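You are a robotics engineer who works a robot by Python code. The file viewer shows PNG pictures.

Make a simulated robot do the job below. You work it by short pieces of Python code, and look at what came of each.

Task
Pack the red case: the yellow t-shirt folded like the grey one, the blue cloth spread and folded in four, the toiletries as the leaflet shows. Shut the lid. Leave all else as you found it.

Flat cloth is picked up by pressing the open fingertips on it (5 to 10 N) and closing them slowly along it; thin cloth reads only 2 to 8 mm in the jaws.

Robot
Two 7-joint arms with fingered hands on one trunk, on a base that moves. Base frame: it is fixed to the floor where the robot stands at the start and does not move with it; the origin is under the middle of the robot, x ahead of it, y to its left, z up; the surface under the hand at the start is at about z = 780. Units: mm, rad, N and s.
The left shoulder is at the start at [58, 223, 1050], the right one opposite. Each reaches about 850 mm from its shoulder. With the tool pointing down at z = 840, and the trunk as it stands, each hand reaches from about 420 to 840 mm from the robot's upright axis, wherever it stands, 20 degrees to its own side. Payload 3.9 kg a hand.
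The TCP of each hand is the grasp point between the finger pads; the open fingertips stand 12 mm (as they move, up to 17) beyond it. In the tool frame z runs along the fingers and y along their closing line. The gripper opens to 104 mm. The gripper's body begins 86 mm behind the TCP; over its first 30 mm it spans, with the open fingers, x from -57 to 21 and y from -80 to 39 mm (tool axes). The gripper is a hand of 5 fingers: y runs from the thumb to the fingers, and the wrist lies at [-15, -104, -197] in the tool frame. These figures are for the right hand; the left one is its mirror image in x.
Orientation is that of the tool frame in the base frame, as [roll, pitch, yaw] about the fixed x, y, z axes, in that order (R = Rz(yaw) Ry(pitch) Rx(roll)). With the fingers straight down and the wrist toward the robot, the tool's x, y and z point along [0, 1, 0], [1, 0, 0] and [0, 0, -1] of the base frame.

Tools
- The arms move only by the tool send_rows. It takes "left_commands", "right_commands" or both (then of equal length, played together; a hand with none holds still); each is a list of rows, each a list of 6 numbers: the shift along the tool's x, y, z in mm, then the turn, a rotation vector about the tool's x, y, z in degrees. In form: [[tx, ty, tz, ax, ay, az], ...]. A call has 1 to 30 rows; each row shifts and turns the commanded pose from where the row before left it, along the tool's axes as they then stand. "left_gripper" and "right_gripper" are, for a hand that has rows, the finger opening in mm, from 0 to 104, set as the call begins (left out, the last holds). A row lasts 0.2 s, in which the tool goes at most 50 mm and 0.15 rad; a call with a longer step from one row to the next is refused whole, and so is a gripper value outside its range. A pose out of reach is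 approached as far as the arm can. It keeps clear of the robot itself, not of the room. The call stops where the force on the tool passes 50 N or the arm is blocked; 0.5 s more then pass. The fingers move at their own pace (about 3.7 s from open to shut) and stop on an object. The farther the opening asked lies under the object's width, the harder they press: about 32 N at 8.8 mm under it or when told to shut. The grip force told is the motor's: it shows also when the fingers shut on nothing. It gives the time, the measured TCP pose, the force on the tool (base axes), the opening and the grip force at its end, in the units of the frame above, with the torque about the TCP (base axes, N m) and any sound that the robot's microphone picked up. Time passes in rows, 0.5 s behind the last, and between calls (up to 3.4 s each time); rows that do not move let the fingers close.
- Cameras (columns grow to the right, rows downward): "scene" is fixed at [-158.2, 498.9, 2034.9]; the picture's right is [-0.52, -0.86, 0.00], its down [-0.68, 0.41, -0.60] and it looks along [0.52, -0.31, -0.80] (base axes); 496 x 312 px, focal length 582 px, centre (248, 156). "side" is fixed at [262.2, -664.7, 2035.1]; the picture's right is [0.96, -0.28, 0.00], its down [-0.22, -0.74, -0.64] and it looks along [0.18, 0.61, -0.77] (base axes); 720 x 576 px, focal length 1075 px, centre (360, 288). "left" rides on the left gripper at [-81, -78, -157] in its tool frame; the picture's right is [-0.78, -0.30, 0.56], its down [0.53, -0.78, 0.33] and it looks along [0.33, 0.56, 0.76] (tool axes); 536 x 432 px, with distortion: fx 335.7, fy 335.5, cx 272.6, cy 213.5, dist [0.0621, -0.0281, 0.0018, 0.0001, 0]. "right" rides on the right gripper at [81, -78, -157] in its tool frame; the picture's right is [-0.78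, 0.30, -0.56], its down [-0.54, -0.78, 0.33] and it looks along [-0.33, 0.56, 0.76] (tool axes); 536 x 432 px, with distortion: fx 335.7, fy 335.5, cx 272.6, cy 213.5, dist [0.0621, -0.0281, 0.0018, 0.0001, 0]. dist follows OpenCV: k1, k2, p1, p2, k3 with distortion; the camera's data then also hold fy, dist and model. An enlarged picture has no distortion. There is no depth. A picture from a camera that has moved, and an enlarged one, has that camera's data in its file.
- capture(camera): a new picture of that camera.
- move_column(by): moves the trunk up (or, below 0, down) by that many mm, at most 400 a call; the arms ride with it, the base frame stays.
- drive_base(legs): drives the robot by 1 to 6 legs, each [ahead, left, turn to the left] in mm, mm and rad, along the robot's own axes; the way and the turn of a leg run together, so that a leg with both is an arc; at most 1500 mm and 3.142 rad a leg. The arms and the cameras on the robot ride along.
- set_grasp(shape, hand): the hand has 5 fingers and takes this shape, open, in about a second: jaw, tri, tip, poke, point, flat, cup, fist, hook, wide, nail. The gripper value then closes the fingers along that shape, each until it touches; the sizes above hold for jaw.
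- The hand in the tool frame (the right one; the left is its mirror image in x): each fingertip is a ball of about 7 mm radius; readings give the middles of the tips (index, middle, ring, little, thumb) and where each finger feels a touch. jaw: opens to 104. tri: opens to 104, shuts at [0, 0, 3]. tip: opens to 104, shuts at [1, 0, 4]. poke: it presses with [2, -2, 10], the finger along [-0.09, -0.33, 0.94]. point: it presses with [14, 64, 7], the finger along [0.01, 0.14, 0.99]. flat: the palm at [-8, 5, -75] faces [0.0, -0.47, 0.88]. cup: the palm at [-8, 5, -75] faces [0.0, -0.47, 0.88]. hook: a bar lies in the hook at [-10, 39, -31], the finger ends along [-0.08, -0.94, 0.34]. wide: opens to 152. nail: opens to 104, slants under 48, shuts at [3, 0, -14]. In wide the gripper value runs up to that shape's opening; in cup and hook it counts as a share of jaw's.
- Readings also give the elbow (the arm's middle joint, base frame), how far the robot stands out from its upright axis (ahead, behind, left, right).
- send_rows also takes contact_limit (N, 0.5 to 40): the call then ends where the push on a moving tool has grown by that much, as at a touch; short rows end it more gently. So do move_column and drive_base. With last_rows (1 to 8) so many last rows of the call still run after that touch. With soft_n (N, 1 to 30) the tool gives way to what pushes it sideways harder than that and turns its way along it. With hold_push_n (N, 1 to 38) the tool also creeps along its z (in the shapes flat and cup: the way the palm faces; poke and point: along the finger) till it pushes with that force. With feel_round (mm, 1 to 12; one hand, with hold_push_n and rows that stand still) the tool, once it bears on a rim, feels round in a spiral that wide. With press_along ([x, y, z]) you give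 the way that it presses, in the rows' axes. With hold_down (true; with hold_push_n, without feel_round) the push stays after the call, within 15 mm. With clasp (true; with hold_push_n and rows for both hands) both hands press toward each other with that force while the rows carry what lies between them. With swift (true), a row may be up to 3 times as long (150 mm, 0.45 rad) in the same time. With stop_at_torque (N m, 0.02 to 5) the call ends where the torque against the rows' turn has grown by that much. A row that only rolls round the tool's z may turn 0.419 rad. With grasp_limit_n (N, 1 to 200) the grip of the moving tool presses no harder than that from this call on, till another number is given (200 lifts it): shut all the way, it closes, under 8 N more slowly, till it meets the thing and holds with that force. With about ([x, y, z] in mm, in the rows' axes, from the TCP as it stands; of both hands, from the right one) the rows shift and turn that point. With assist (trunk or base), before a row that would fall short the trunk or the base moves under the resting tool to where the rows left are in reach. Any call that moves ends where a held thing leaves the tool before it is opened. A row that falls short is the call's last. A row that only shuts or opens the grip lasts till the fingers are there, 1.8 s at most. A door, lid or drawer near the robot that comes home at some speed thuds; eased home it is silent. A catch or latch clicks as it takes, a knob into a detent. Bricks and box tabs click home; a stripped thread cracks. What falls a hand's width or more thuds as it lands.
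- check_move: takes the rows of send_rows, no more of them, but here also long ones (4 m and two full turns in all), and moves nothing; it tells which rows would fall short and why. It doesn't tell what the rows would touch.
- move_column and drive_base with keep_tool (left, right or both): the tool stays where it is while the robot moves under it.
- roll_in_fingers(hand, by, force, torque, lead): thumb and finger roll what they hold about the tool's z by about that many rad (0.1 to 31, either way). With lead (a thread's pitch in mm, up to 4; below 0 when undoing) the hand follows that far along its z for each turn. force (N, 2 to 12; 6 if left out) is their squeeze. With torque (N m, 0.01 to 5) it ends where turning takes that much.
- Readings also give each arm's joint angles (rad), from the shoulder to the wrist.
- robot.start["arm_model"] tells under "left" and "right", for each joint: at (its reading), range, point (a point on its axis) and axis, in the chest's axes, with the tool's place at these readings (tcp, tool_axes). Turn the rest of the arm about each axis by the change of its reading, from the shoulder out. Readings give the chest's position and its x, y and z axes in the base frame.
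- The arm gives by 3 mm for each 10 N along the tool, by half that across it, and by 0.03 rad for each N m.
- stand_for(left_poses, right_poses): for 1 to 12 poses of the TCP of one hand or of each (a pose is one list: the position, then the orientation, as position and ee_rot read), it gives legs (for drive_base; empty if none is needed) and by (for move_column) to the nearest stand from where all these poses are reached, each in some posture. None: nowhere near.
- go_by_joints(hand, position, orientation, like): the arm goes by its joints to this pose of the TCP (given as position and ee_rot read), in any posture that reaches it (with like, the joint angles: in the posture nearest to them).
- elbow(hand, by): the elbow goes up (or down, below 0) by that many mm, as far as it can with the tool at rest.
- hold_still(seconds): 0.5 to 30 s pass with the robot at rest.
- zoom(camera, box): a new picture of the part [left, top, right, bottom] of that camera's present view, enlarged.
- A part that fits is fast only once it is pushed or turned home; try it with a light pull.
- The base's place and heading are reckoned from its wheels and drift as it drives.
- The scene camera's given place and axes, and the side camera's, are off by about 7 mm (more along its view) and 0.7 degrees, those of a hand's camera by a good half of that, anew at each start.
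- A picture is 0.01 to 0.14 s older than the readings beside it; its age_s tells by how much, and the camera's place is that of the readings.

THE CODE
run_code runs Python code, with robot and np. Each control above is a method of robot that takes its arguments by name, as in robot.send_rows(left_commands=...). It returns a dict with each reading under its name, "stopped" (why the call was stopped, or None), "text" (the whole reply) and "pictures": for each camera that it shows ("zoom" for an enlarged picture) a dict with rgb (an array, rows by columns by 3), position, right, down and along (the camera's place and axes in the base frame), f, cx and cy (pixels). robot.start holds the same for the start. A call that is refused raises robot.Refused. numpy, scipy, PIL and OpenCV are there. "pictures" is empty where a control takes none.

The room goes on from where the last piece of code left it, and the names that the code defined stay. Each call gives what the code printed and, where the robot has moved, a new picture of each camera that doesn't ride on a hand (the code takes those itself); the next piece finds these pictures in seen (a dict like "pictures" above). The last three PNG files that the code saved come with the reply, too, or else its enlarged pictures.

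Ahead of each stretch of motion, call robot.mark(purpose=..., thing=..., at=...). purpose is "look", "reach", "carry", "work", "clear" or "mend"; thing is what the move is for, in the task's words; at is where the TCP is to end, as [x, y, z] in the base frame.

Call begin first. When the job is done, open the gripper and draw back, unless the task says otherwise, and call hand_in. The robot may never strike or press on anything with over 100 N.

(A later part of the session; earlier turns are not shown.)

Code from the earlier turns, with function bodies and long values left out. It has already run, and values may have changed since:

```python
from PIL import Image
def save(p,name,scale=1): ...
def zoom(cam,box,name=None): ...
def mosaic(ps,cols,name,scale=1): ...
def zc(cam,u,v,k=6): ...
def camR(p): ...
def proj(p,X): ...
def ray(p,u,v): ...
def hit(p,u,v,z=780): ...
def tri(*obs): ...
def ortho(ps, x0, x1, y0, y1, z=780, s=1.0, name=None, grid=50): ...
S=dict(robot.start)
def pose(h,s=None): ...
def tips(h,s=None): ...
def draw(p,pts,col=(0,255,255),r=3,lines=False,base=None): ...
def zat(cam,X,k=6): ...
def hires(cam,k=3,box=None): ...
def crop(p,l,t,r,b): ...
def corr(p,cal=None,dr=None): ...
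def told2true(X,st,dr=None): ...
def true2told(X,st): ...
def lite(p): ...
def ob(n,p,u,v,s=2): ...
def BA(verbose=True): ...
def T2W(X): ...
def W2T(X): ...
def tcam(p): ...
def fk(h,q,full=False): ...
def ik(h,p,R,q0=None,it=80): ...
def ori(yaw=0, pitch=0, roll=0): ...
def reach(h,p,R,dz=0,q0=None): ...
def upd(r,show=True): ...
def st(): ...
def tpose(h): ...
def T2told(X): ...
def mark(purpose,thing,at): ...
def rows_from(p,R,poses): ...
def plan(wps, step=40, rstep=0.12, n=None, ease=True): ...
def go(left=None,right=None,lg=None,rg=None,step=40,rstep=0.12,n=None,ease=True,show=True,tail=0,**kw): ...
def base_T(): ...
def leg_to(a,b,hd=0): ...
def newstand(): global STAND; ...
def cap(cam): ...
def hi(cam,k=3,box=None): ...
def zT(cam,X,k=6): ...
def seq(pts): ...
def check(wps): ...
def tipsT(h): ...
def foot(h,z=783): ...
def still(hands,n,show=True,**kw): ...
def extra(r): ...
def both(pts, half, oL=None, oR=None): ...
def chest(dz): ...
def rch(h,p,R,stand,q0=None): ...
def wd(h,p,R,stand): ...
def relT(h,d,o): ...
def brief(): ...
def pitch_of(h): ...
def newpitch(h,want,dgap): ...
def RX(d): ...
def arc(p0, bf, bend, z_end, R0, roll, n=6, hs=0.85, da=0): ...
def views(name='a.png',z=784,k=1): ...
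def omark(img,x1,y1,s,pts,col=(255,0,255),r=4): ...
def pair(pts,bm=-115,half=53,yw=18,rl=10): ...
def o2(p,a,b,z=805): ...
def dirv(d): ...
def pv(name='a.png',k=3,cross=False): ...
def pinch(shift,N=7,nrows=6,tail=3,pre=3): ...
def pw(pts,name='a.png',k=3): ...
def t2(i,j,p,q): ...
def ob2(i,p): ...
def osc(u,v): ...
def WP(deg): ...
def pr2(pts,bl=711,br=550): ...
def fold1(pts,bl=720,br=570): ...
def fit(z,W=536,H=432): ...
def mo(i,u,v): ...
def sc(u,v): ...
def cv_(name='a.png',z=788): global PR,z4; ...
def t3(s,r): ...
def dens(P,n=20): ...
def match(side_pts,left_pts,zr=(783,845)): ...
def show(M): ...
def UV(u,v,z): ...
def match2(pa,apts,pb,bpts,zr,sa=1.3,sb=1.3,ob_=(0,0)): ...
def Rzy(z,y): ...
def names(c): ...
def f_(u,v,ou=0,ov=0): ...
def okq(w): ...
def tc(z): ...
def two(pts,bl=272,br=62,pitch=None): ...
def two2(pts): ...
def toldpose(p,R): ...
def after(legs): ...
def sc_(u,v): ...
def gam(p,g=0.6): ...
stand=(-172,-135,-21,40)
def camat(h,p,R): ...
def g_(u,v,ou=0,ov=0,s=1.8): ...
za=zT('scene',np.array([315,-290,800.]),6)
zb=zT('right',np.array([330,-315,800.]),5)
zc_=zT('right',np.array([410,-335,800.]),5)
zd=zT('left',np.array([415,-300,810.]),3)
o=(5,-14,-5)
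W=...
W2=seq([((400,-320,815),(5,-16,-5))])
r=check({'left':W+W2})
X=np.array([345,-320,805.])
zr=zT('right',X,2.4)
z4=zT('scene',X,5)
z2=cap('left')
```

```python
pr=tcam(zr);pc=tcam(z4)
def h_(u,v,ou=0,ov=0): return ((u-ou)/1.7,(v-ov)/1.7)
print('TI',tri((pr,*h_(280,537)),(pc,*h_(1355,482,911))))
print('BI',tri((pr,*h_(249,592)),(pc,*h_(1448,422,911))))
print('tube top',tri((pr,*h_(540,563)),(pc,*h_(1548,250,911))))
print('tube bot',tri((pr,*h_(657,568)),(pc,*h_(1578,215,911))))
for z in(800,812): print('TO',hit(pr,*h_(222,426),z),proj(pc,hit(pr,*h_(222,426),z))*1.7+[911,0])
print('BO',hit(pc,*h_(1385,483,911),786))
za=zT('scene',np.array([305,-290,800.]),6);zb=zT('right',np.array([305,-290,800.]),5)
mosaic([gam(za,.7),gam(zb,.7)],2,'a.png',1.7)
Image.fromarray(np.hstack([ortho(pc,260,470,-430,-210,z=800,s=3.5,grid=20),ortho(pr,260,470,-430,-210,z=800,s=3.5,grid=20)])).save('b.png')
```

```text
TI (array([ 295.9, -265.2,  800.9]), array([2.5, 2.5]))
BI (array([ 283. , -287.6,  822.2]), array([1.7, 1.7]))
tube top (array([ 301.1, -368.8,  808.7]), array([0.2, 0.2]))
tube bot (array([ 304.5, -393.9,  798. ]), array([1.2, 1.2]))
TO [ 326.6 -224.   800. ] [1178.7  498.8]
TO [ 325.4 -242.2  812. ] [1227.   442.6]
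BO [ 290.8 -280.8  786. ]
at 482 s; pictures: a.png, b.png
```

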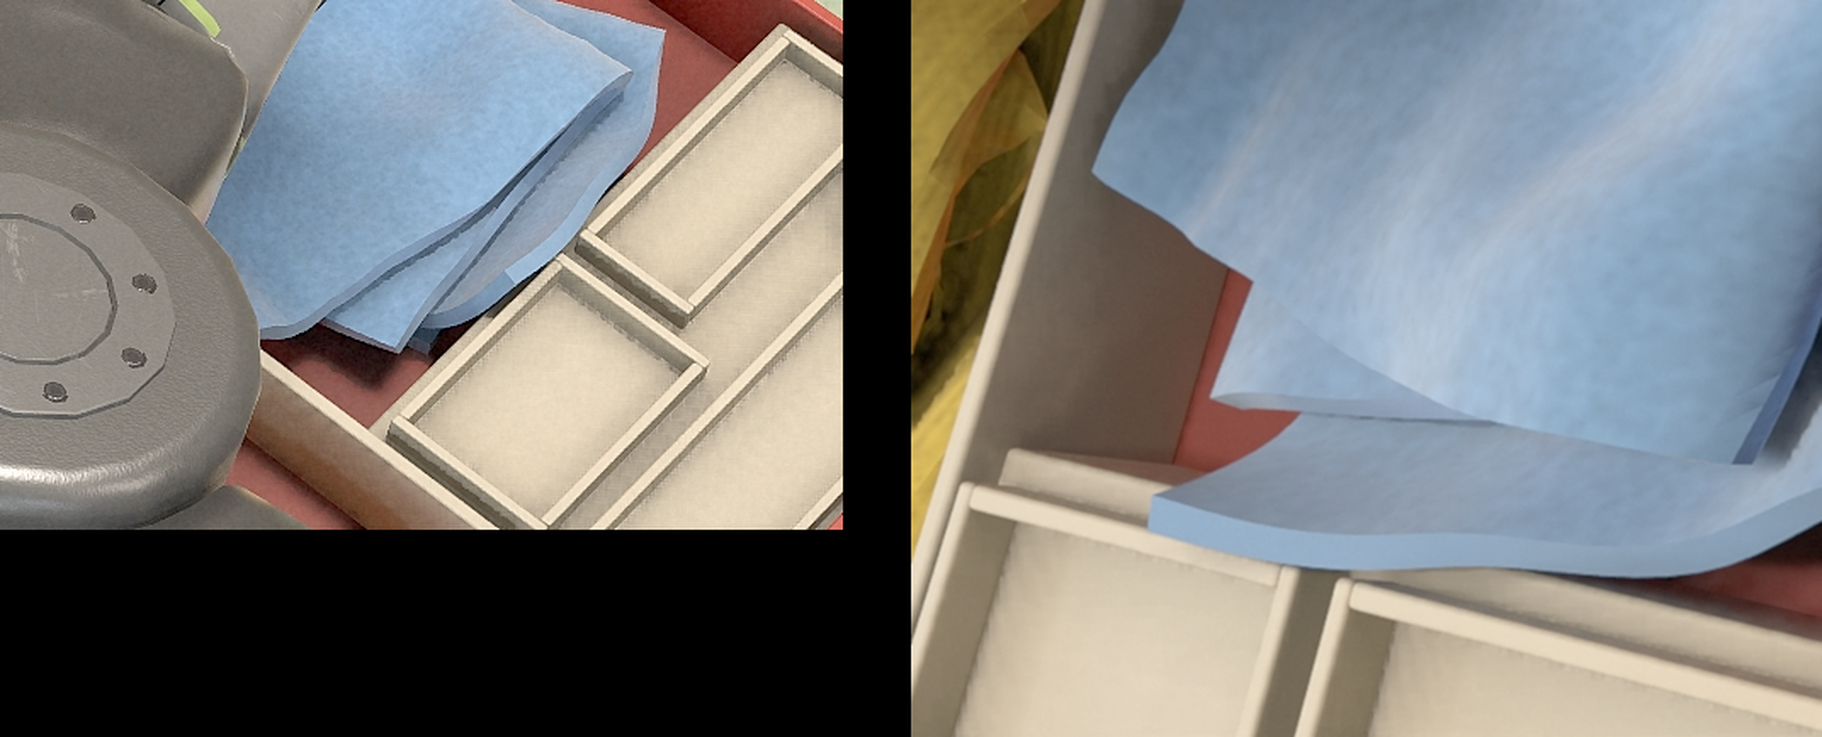

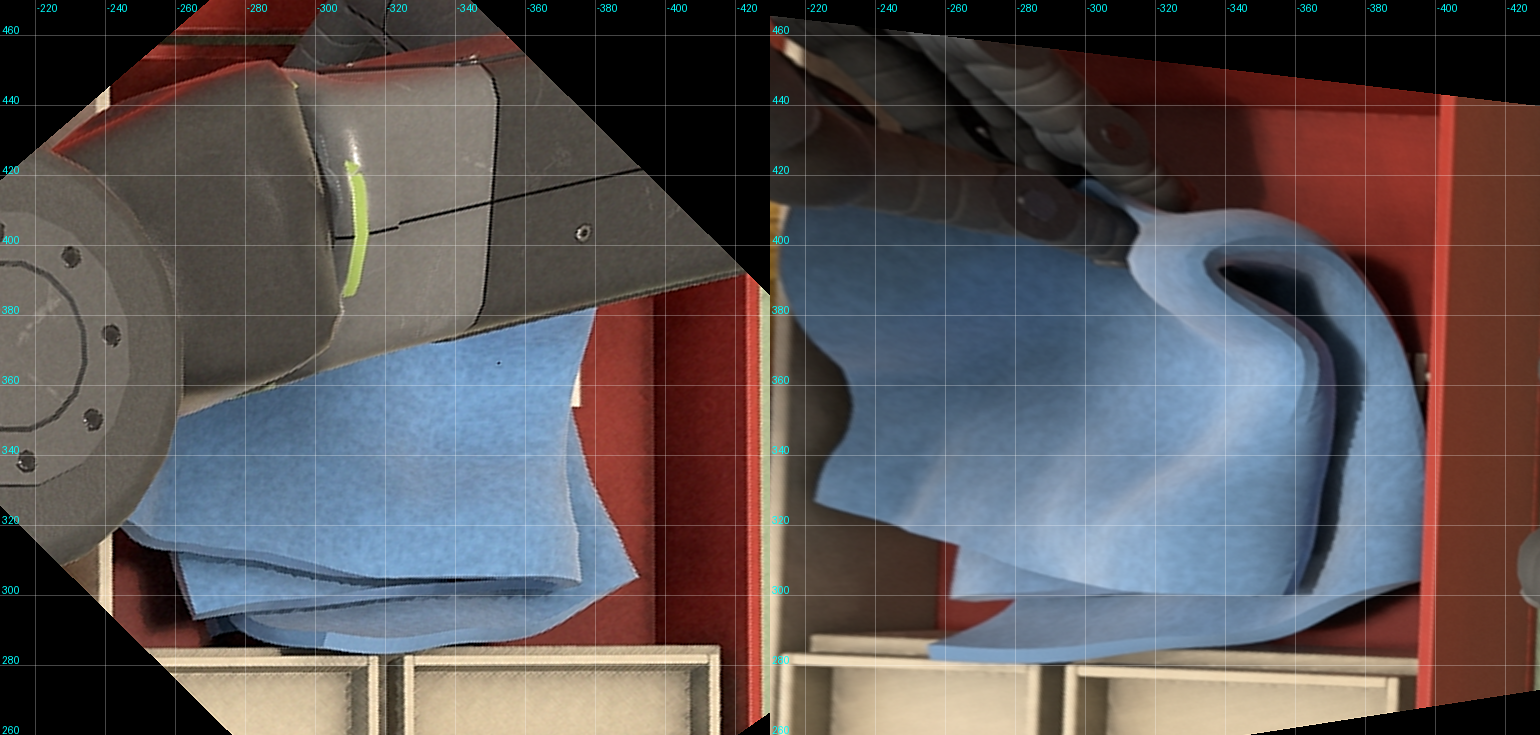

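```python
go(left=seq([((419,-328,814),(6,-9,-3))]),step=6,show=False)
mark('clear','blue cloth',(370,-250,930))
go(left=seq([((413,-328,816),(6,-6,-3))]),lg=18,n=4,ease=False,show=False)
go(left=seq([((410,-326,855),(6,-3,-2)),((370,-270,925),(4,0,0))]),step=25)
X=np.array([350,-320,805.])
zr=zT('right',X,2.3);z4=zT('scene',X,4.5);z2=cap('left')
mosaic([gam(zr,.8),gam(z4,.8),gam(z2,.8)],2,'a.png',1.7)
Image.fromarray(np.hstack([ortho(tcam(z2),260,470,-430,-210,z=800,s=3.5,grid=20),ortho(tcam(zr),260,470,-430,-210,z=800,s=3.5,grid=20)])).save('b.png')
```

```text
t 486.3 stopped None
  left T [ 369.1 -270.   925.1] z-axis [0.0, 0.0, -1.0] y-axis [1.0, 0.07, 0.0] F [ 0.6 -0.3 -0.2] gap 14.5 grip 0.8
  right T [ 324.8 -505.   890.5] z-axis [-0.16, 0.88, -0.44] y-axis [0.94, -0.0, -0.34] F [-0.2  0.7  0.3] gap 24.0 grip 0.0
  rows 8 err {'left': [-0.9, 0.0, 0.1]}
at 487 s; pictures: scene, side, a.png, b.png
```

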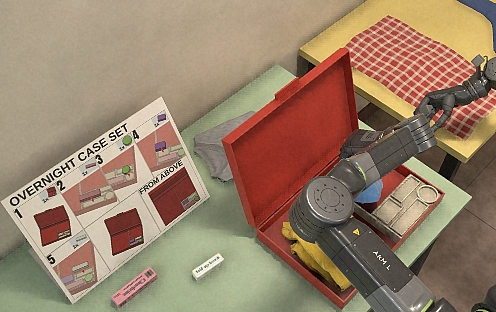

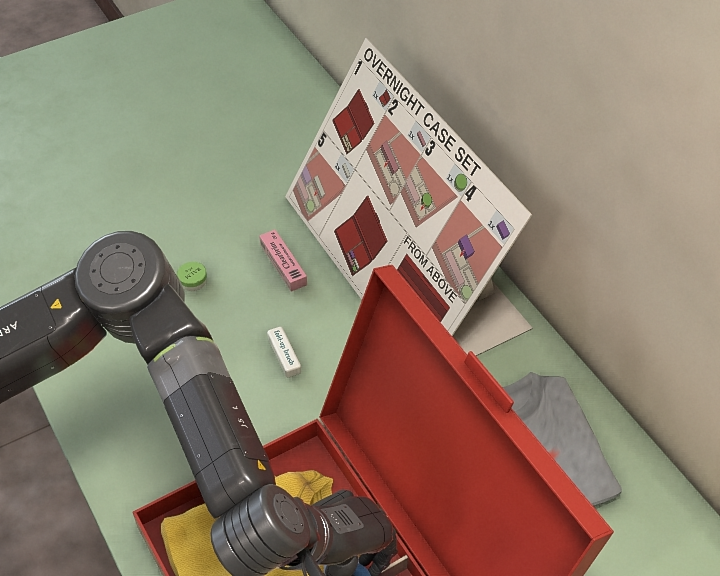

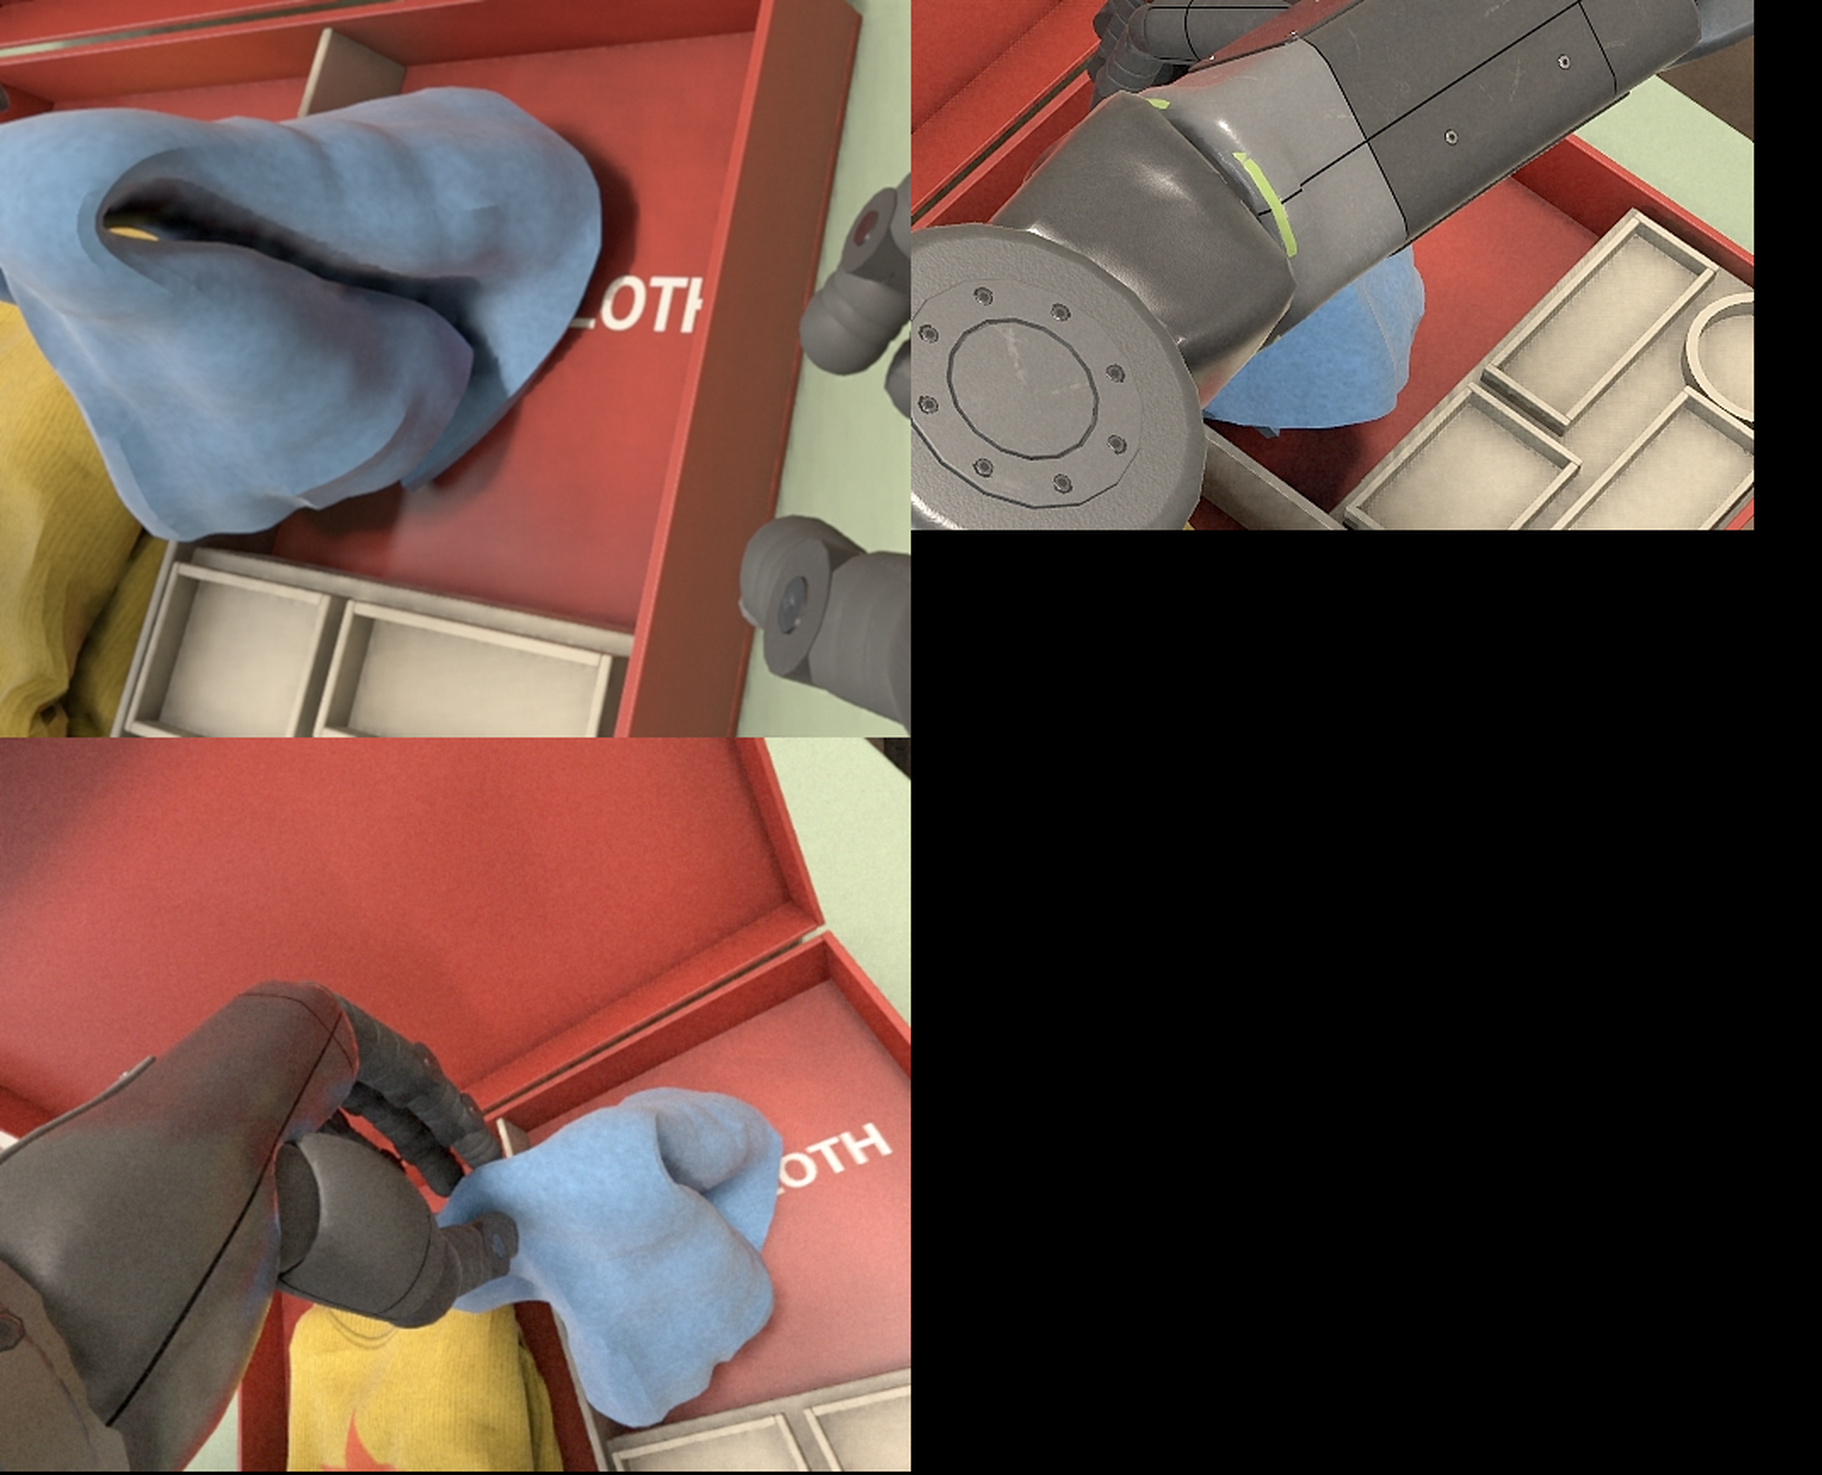

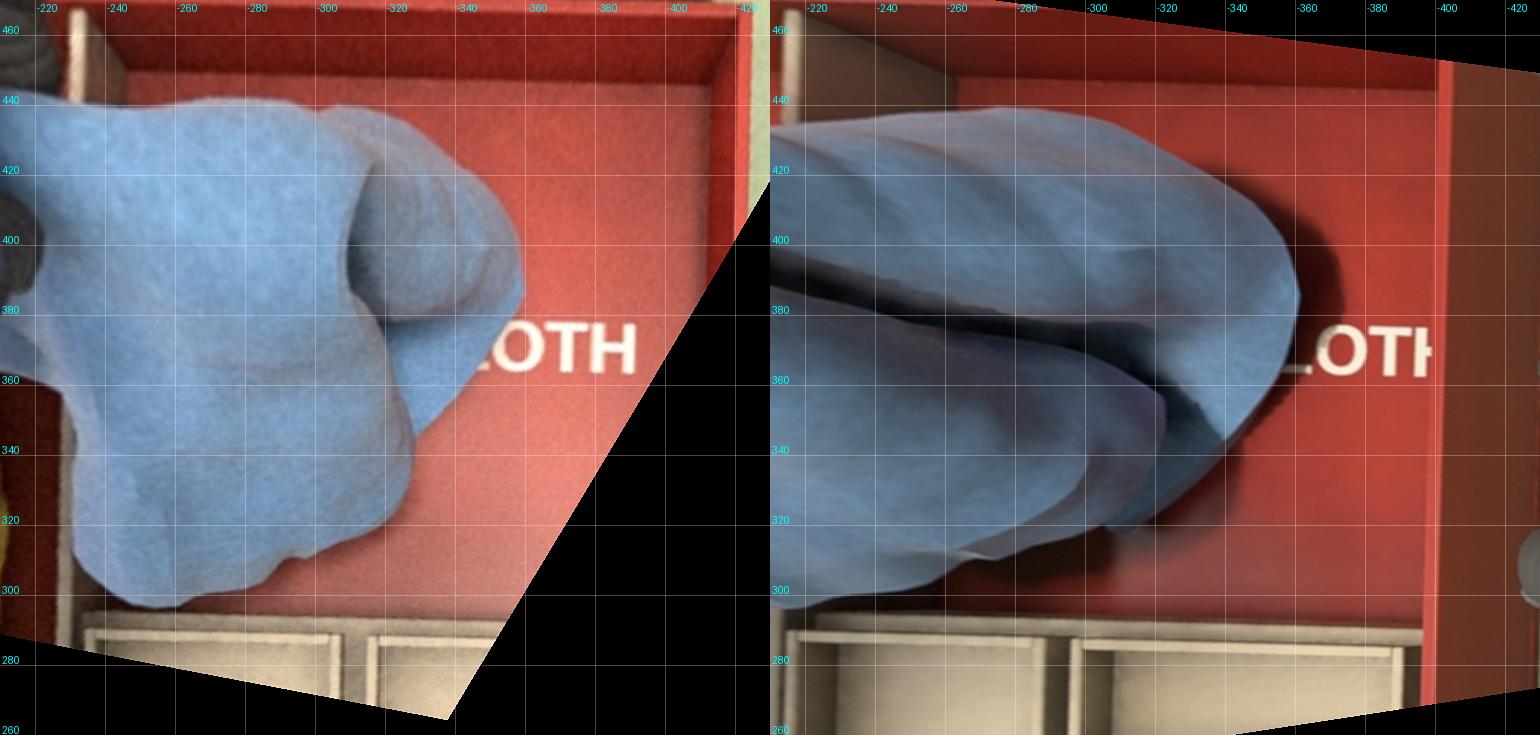

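```python
mark('mend','blue cloth',(369,-270,925))
zb=zT('left',tpose('left')[0],3)
still(['left'],4,left_gripper=0)
za=zT('left',tpose('left')[0],3);zr=zT('right',tpose('left')[0]+[0,0,-30],2.3)
mosaic([gam(zb,.8),gam(za,.8),gam(zr,.8)],2,'a.png',1.5);print(S['left_touch'],tipsT('left').round())
```

```text
t 488.2 stopped None
  left T [ 369.3 -269.6  924.7] z-axis [0.0, 0.0, -1.0] y-axis [1.0, 0.07, 0.0] F [ 0.3 -0.5 -0.3] gap 6.8 grip 32.4
  right T [ 324.7 -505.   890.1] z-axis [-0.16, 0.88, -0.44] y-axis [0.94, -0.0, -0.34] F [-0.1  0.7  0.4] gap 24.0 grip 0.0
[None, None, None, None, [-1.9, -32.9, -3.0]] [[ 382. -272.  921.]
 [ 379. -258.  921.]
 [ 374. -242.  923.]
 [ 375. -226.  938.]
 [ 368. -268.  924.]]
at 489 s; pictures: scene, side, a.png
```

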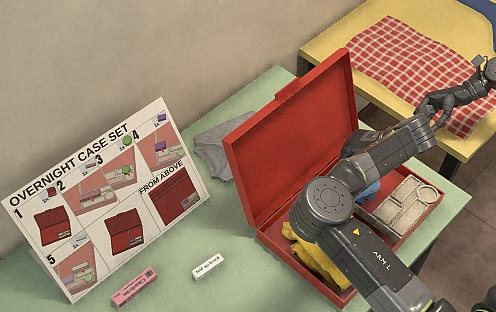

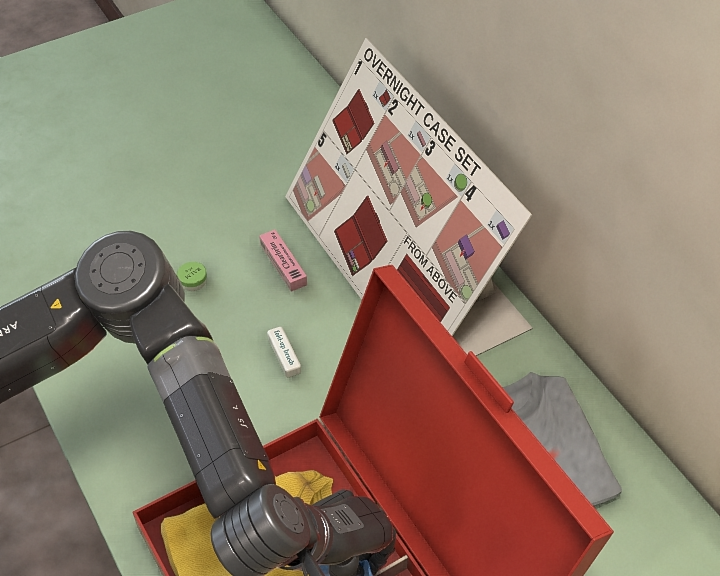

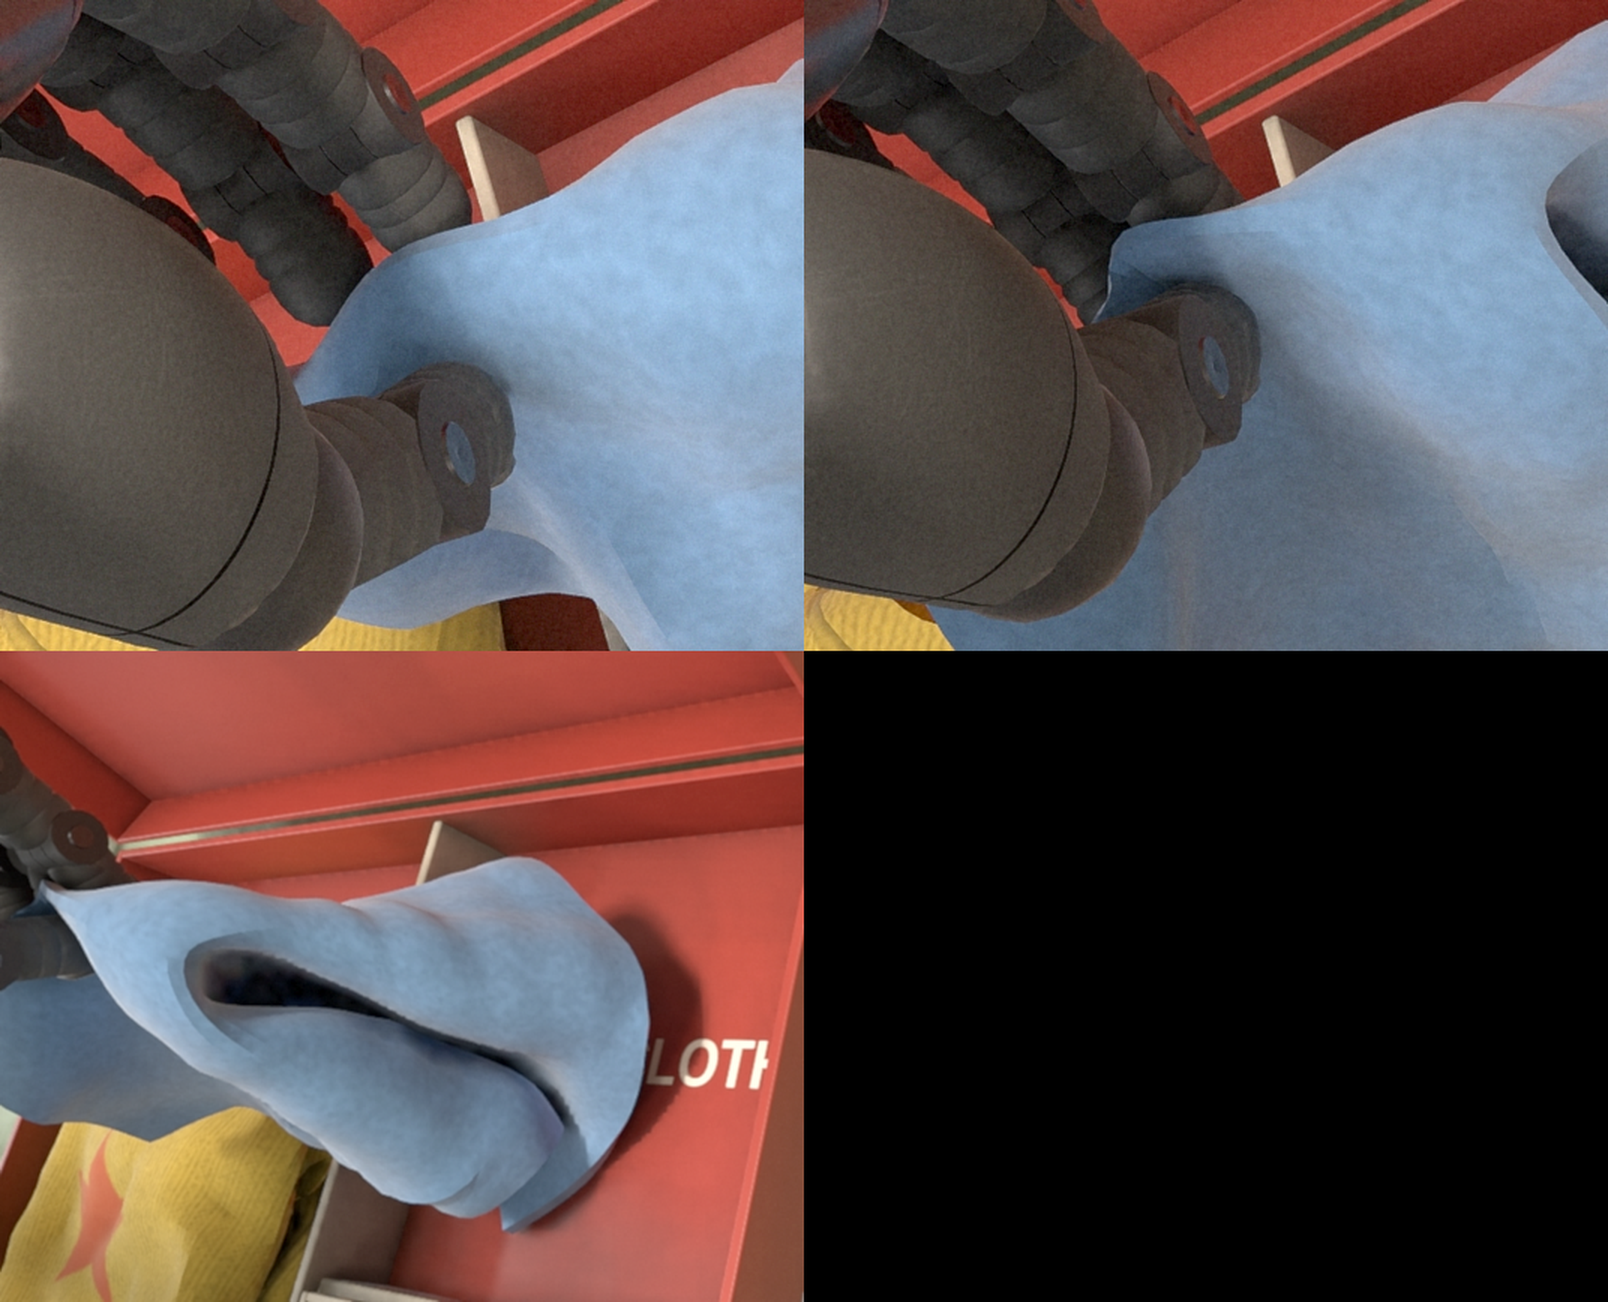

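```python
o=(6,-12,-5)
W=seq([((350,-300,972),(4,-2,-3)),((235,-320,975),(3,0,-5)),((155,-322,950),(4,-4,-5)),((155,-322,918),(6,-8,-5)),((192,-322,882),o),((242,-322,860),o),((317,-322,850),o),((375,-324,836),o),((402,-326,825),(7,-10,-4))])
r=check({'left':W})
if 'every row' in r['text']:
    mark('mend','blue cloth',(412,-326,816))
    go(left=W,step=24,tail=1)
    X=np.array([345,-320,805.])
    zr=zT('right',X,2.4);z4=zT('scene',X,5);z2=cap('left')
    mosaic([gam(zr,.8),gam(z4,.8),gam(z2,.8)],2,'a.png',1.7)
```

```text
every row is in reach
t 494.3 stopped None
  left T [ 402.  -326.9  824.8] z-axis [-0.16, -0.09, -0.98] y-axis [0.98, 0.12, -0.17] F [ 0.3 -0.5 -0.2] gap 6.0 grip 32.5
  right T [ 324.7 -505.   890.1] z-axis [-0.16, 0.88, -0.44] y-axis [0.94, -0.0, -0.34] F [-0.2  0.5  0.3] gap 24.0 grip 0.1
  rows 27 err {'left': [-0.0, -0.9, -0.2]}
at 494 s; pictures: scene, side, a.png
```

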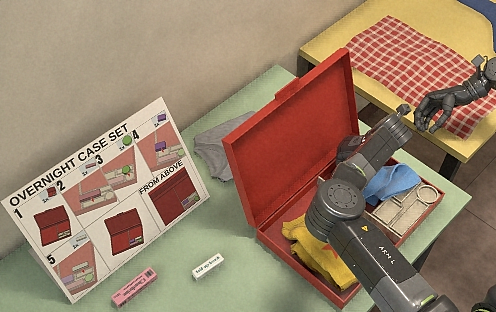

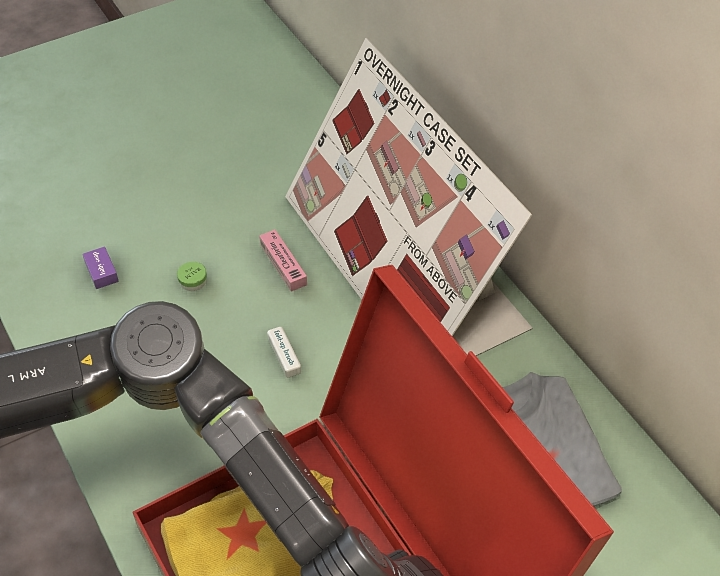

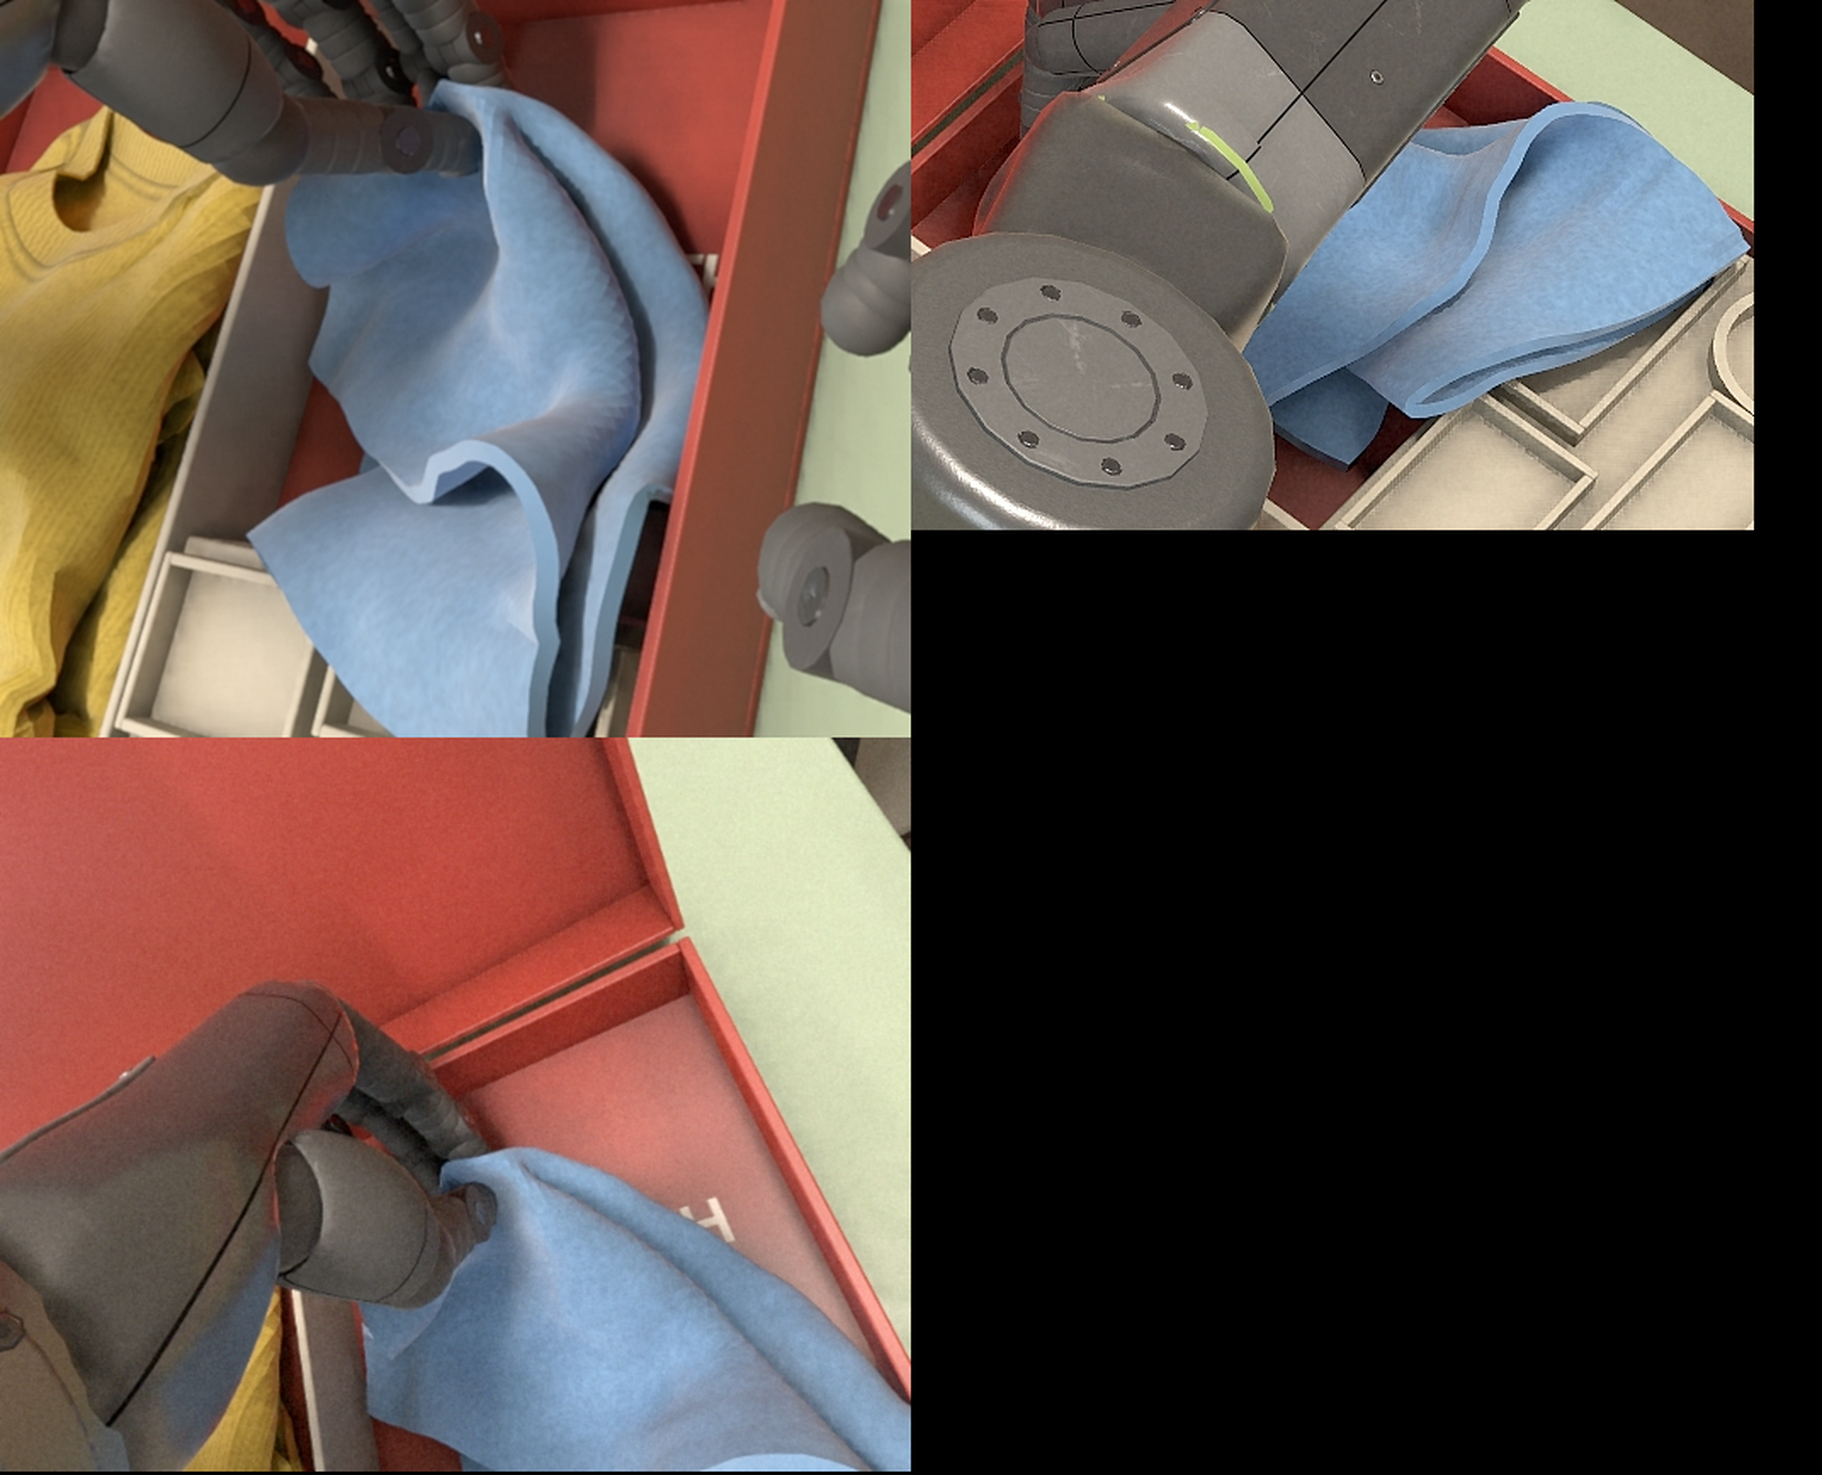

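```python
Xe=np.array([265,-345,820.])
za=zT('scene',Xe,6);zb=zT('right',Xe,3.2);zc_=cap('left')
mosaic([za,zb],2,'a.png',1.9)
Image.fromarray(np.hstack([ortho(tcam(za),190,400,-440,-230,z=822,s=3.5,grid=20),ortho([tcam(cap('right')),tcam(zb)],190,400,-440,-230,z=822,s=3.5,grid=20)])).save('b.png')
```

```text
at 494 s; pictures: b.png
```

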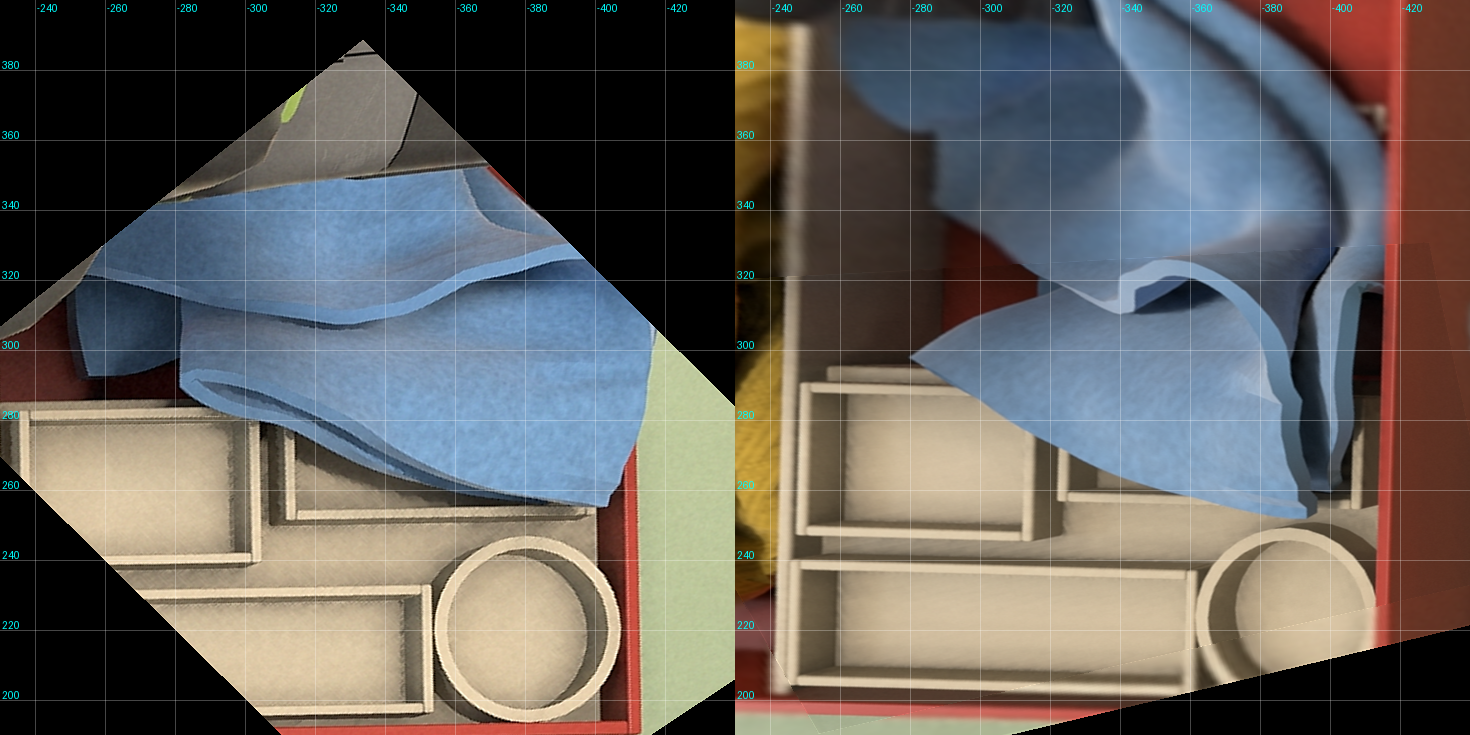

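```python
mark('clear','blue cloth',(262,-333,885))
go(left=seq([((393,-327,819),(6,-8,-3))]),step=6,show=False)
go(left=seq([((376,-328,824),(4,-4,-2))]),lg=46,n=8,ease=False,show=False)
go(left=seq([((376,-326,875),(2,0,0)),((320,-328,905),(-8,3,0)),((262,-333,888),(-18,5,0))]),step=25)
Xe=np.array([275,-340,822.])
za=zT('scene',Xe,6);zb=zT('right',Xe+[30,0,0],2.3);zc_=cap('left')
mosaic([za,zb,zc_],2,'a.png',1.7)
```

```text
t 499.8 stopped None
  left T [ 262.4 -333.3  888.2] z-axis [0.08, -0.03, -1.0] y-axis [0.95, -0.31, 0.09] F [ 0.7 -0.4  0.1] gap 47.2 grip 0.0
  right T [ 324.8 -504.8  890. ] z-axis [-0.16, 0.88, -0.44] y-axis [0.94, -0.0, -0.34] F [-0.2  0.5  0.3] gap 24.0 grip 0.1
  rows 10 err {'left': [0.4, -0.3, 0.2]}
at 500 s; pictures: scene, side, a.png
```

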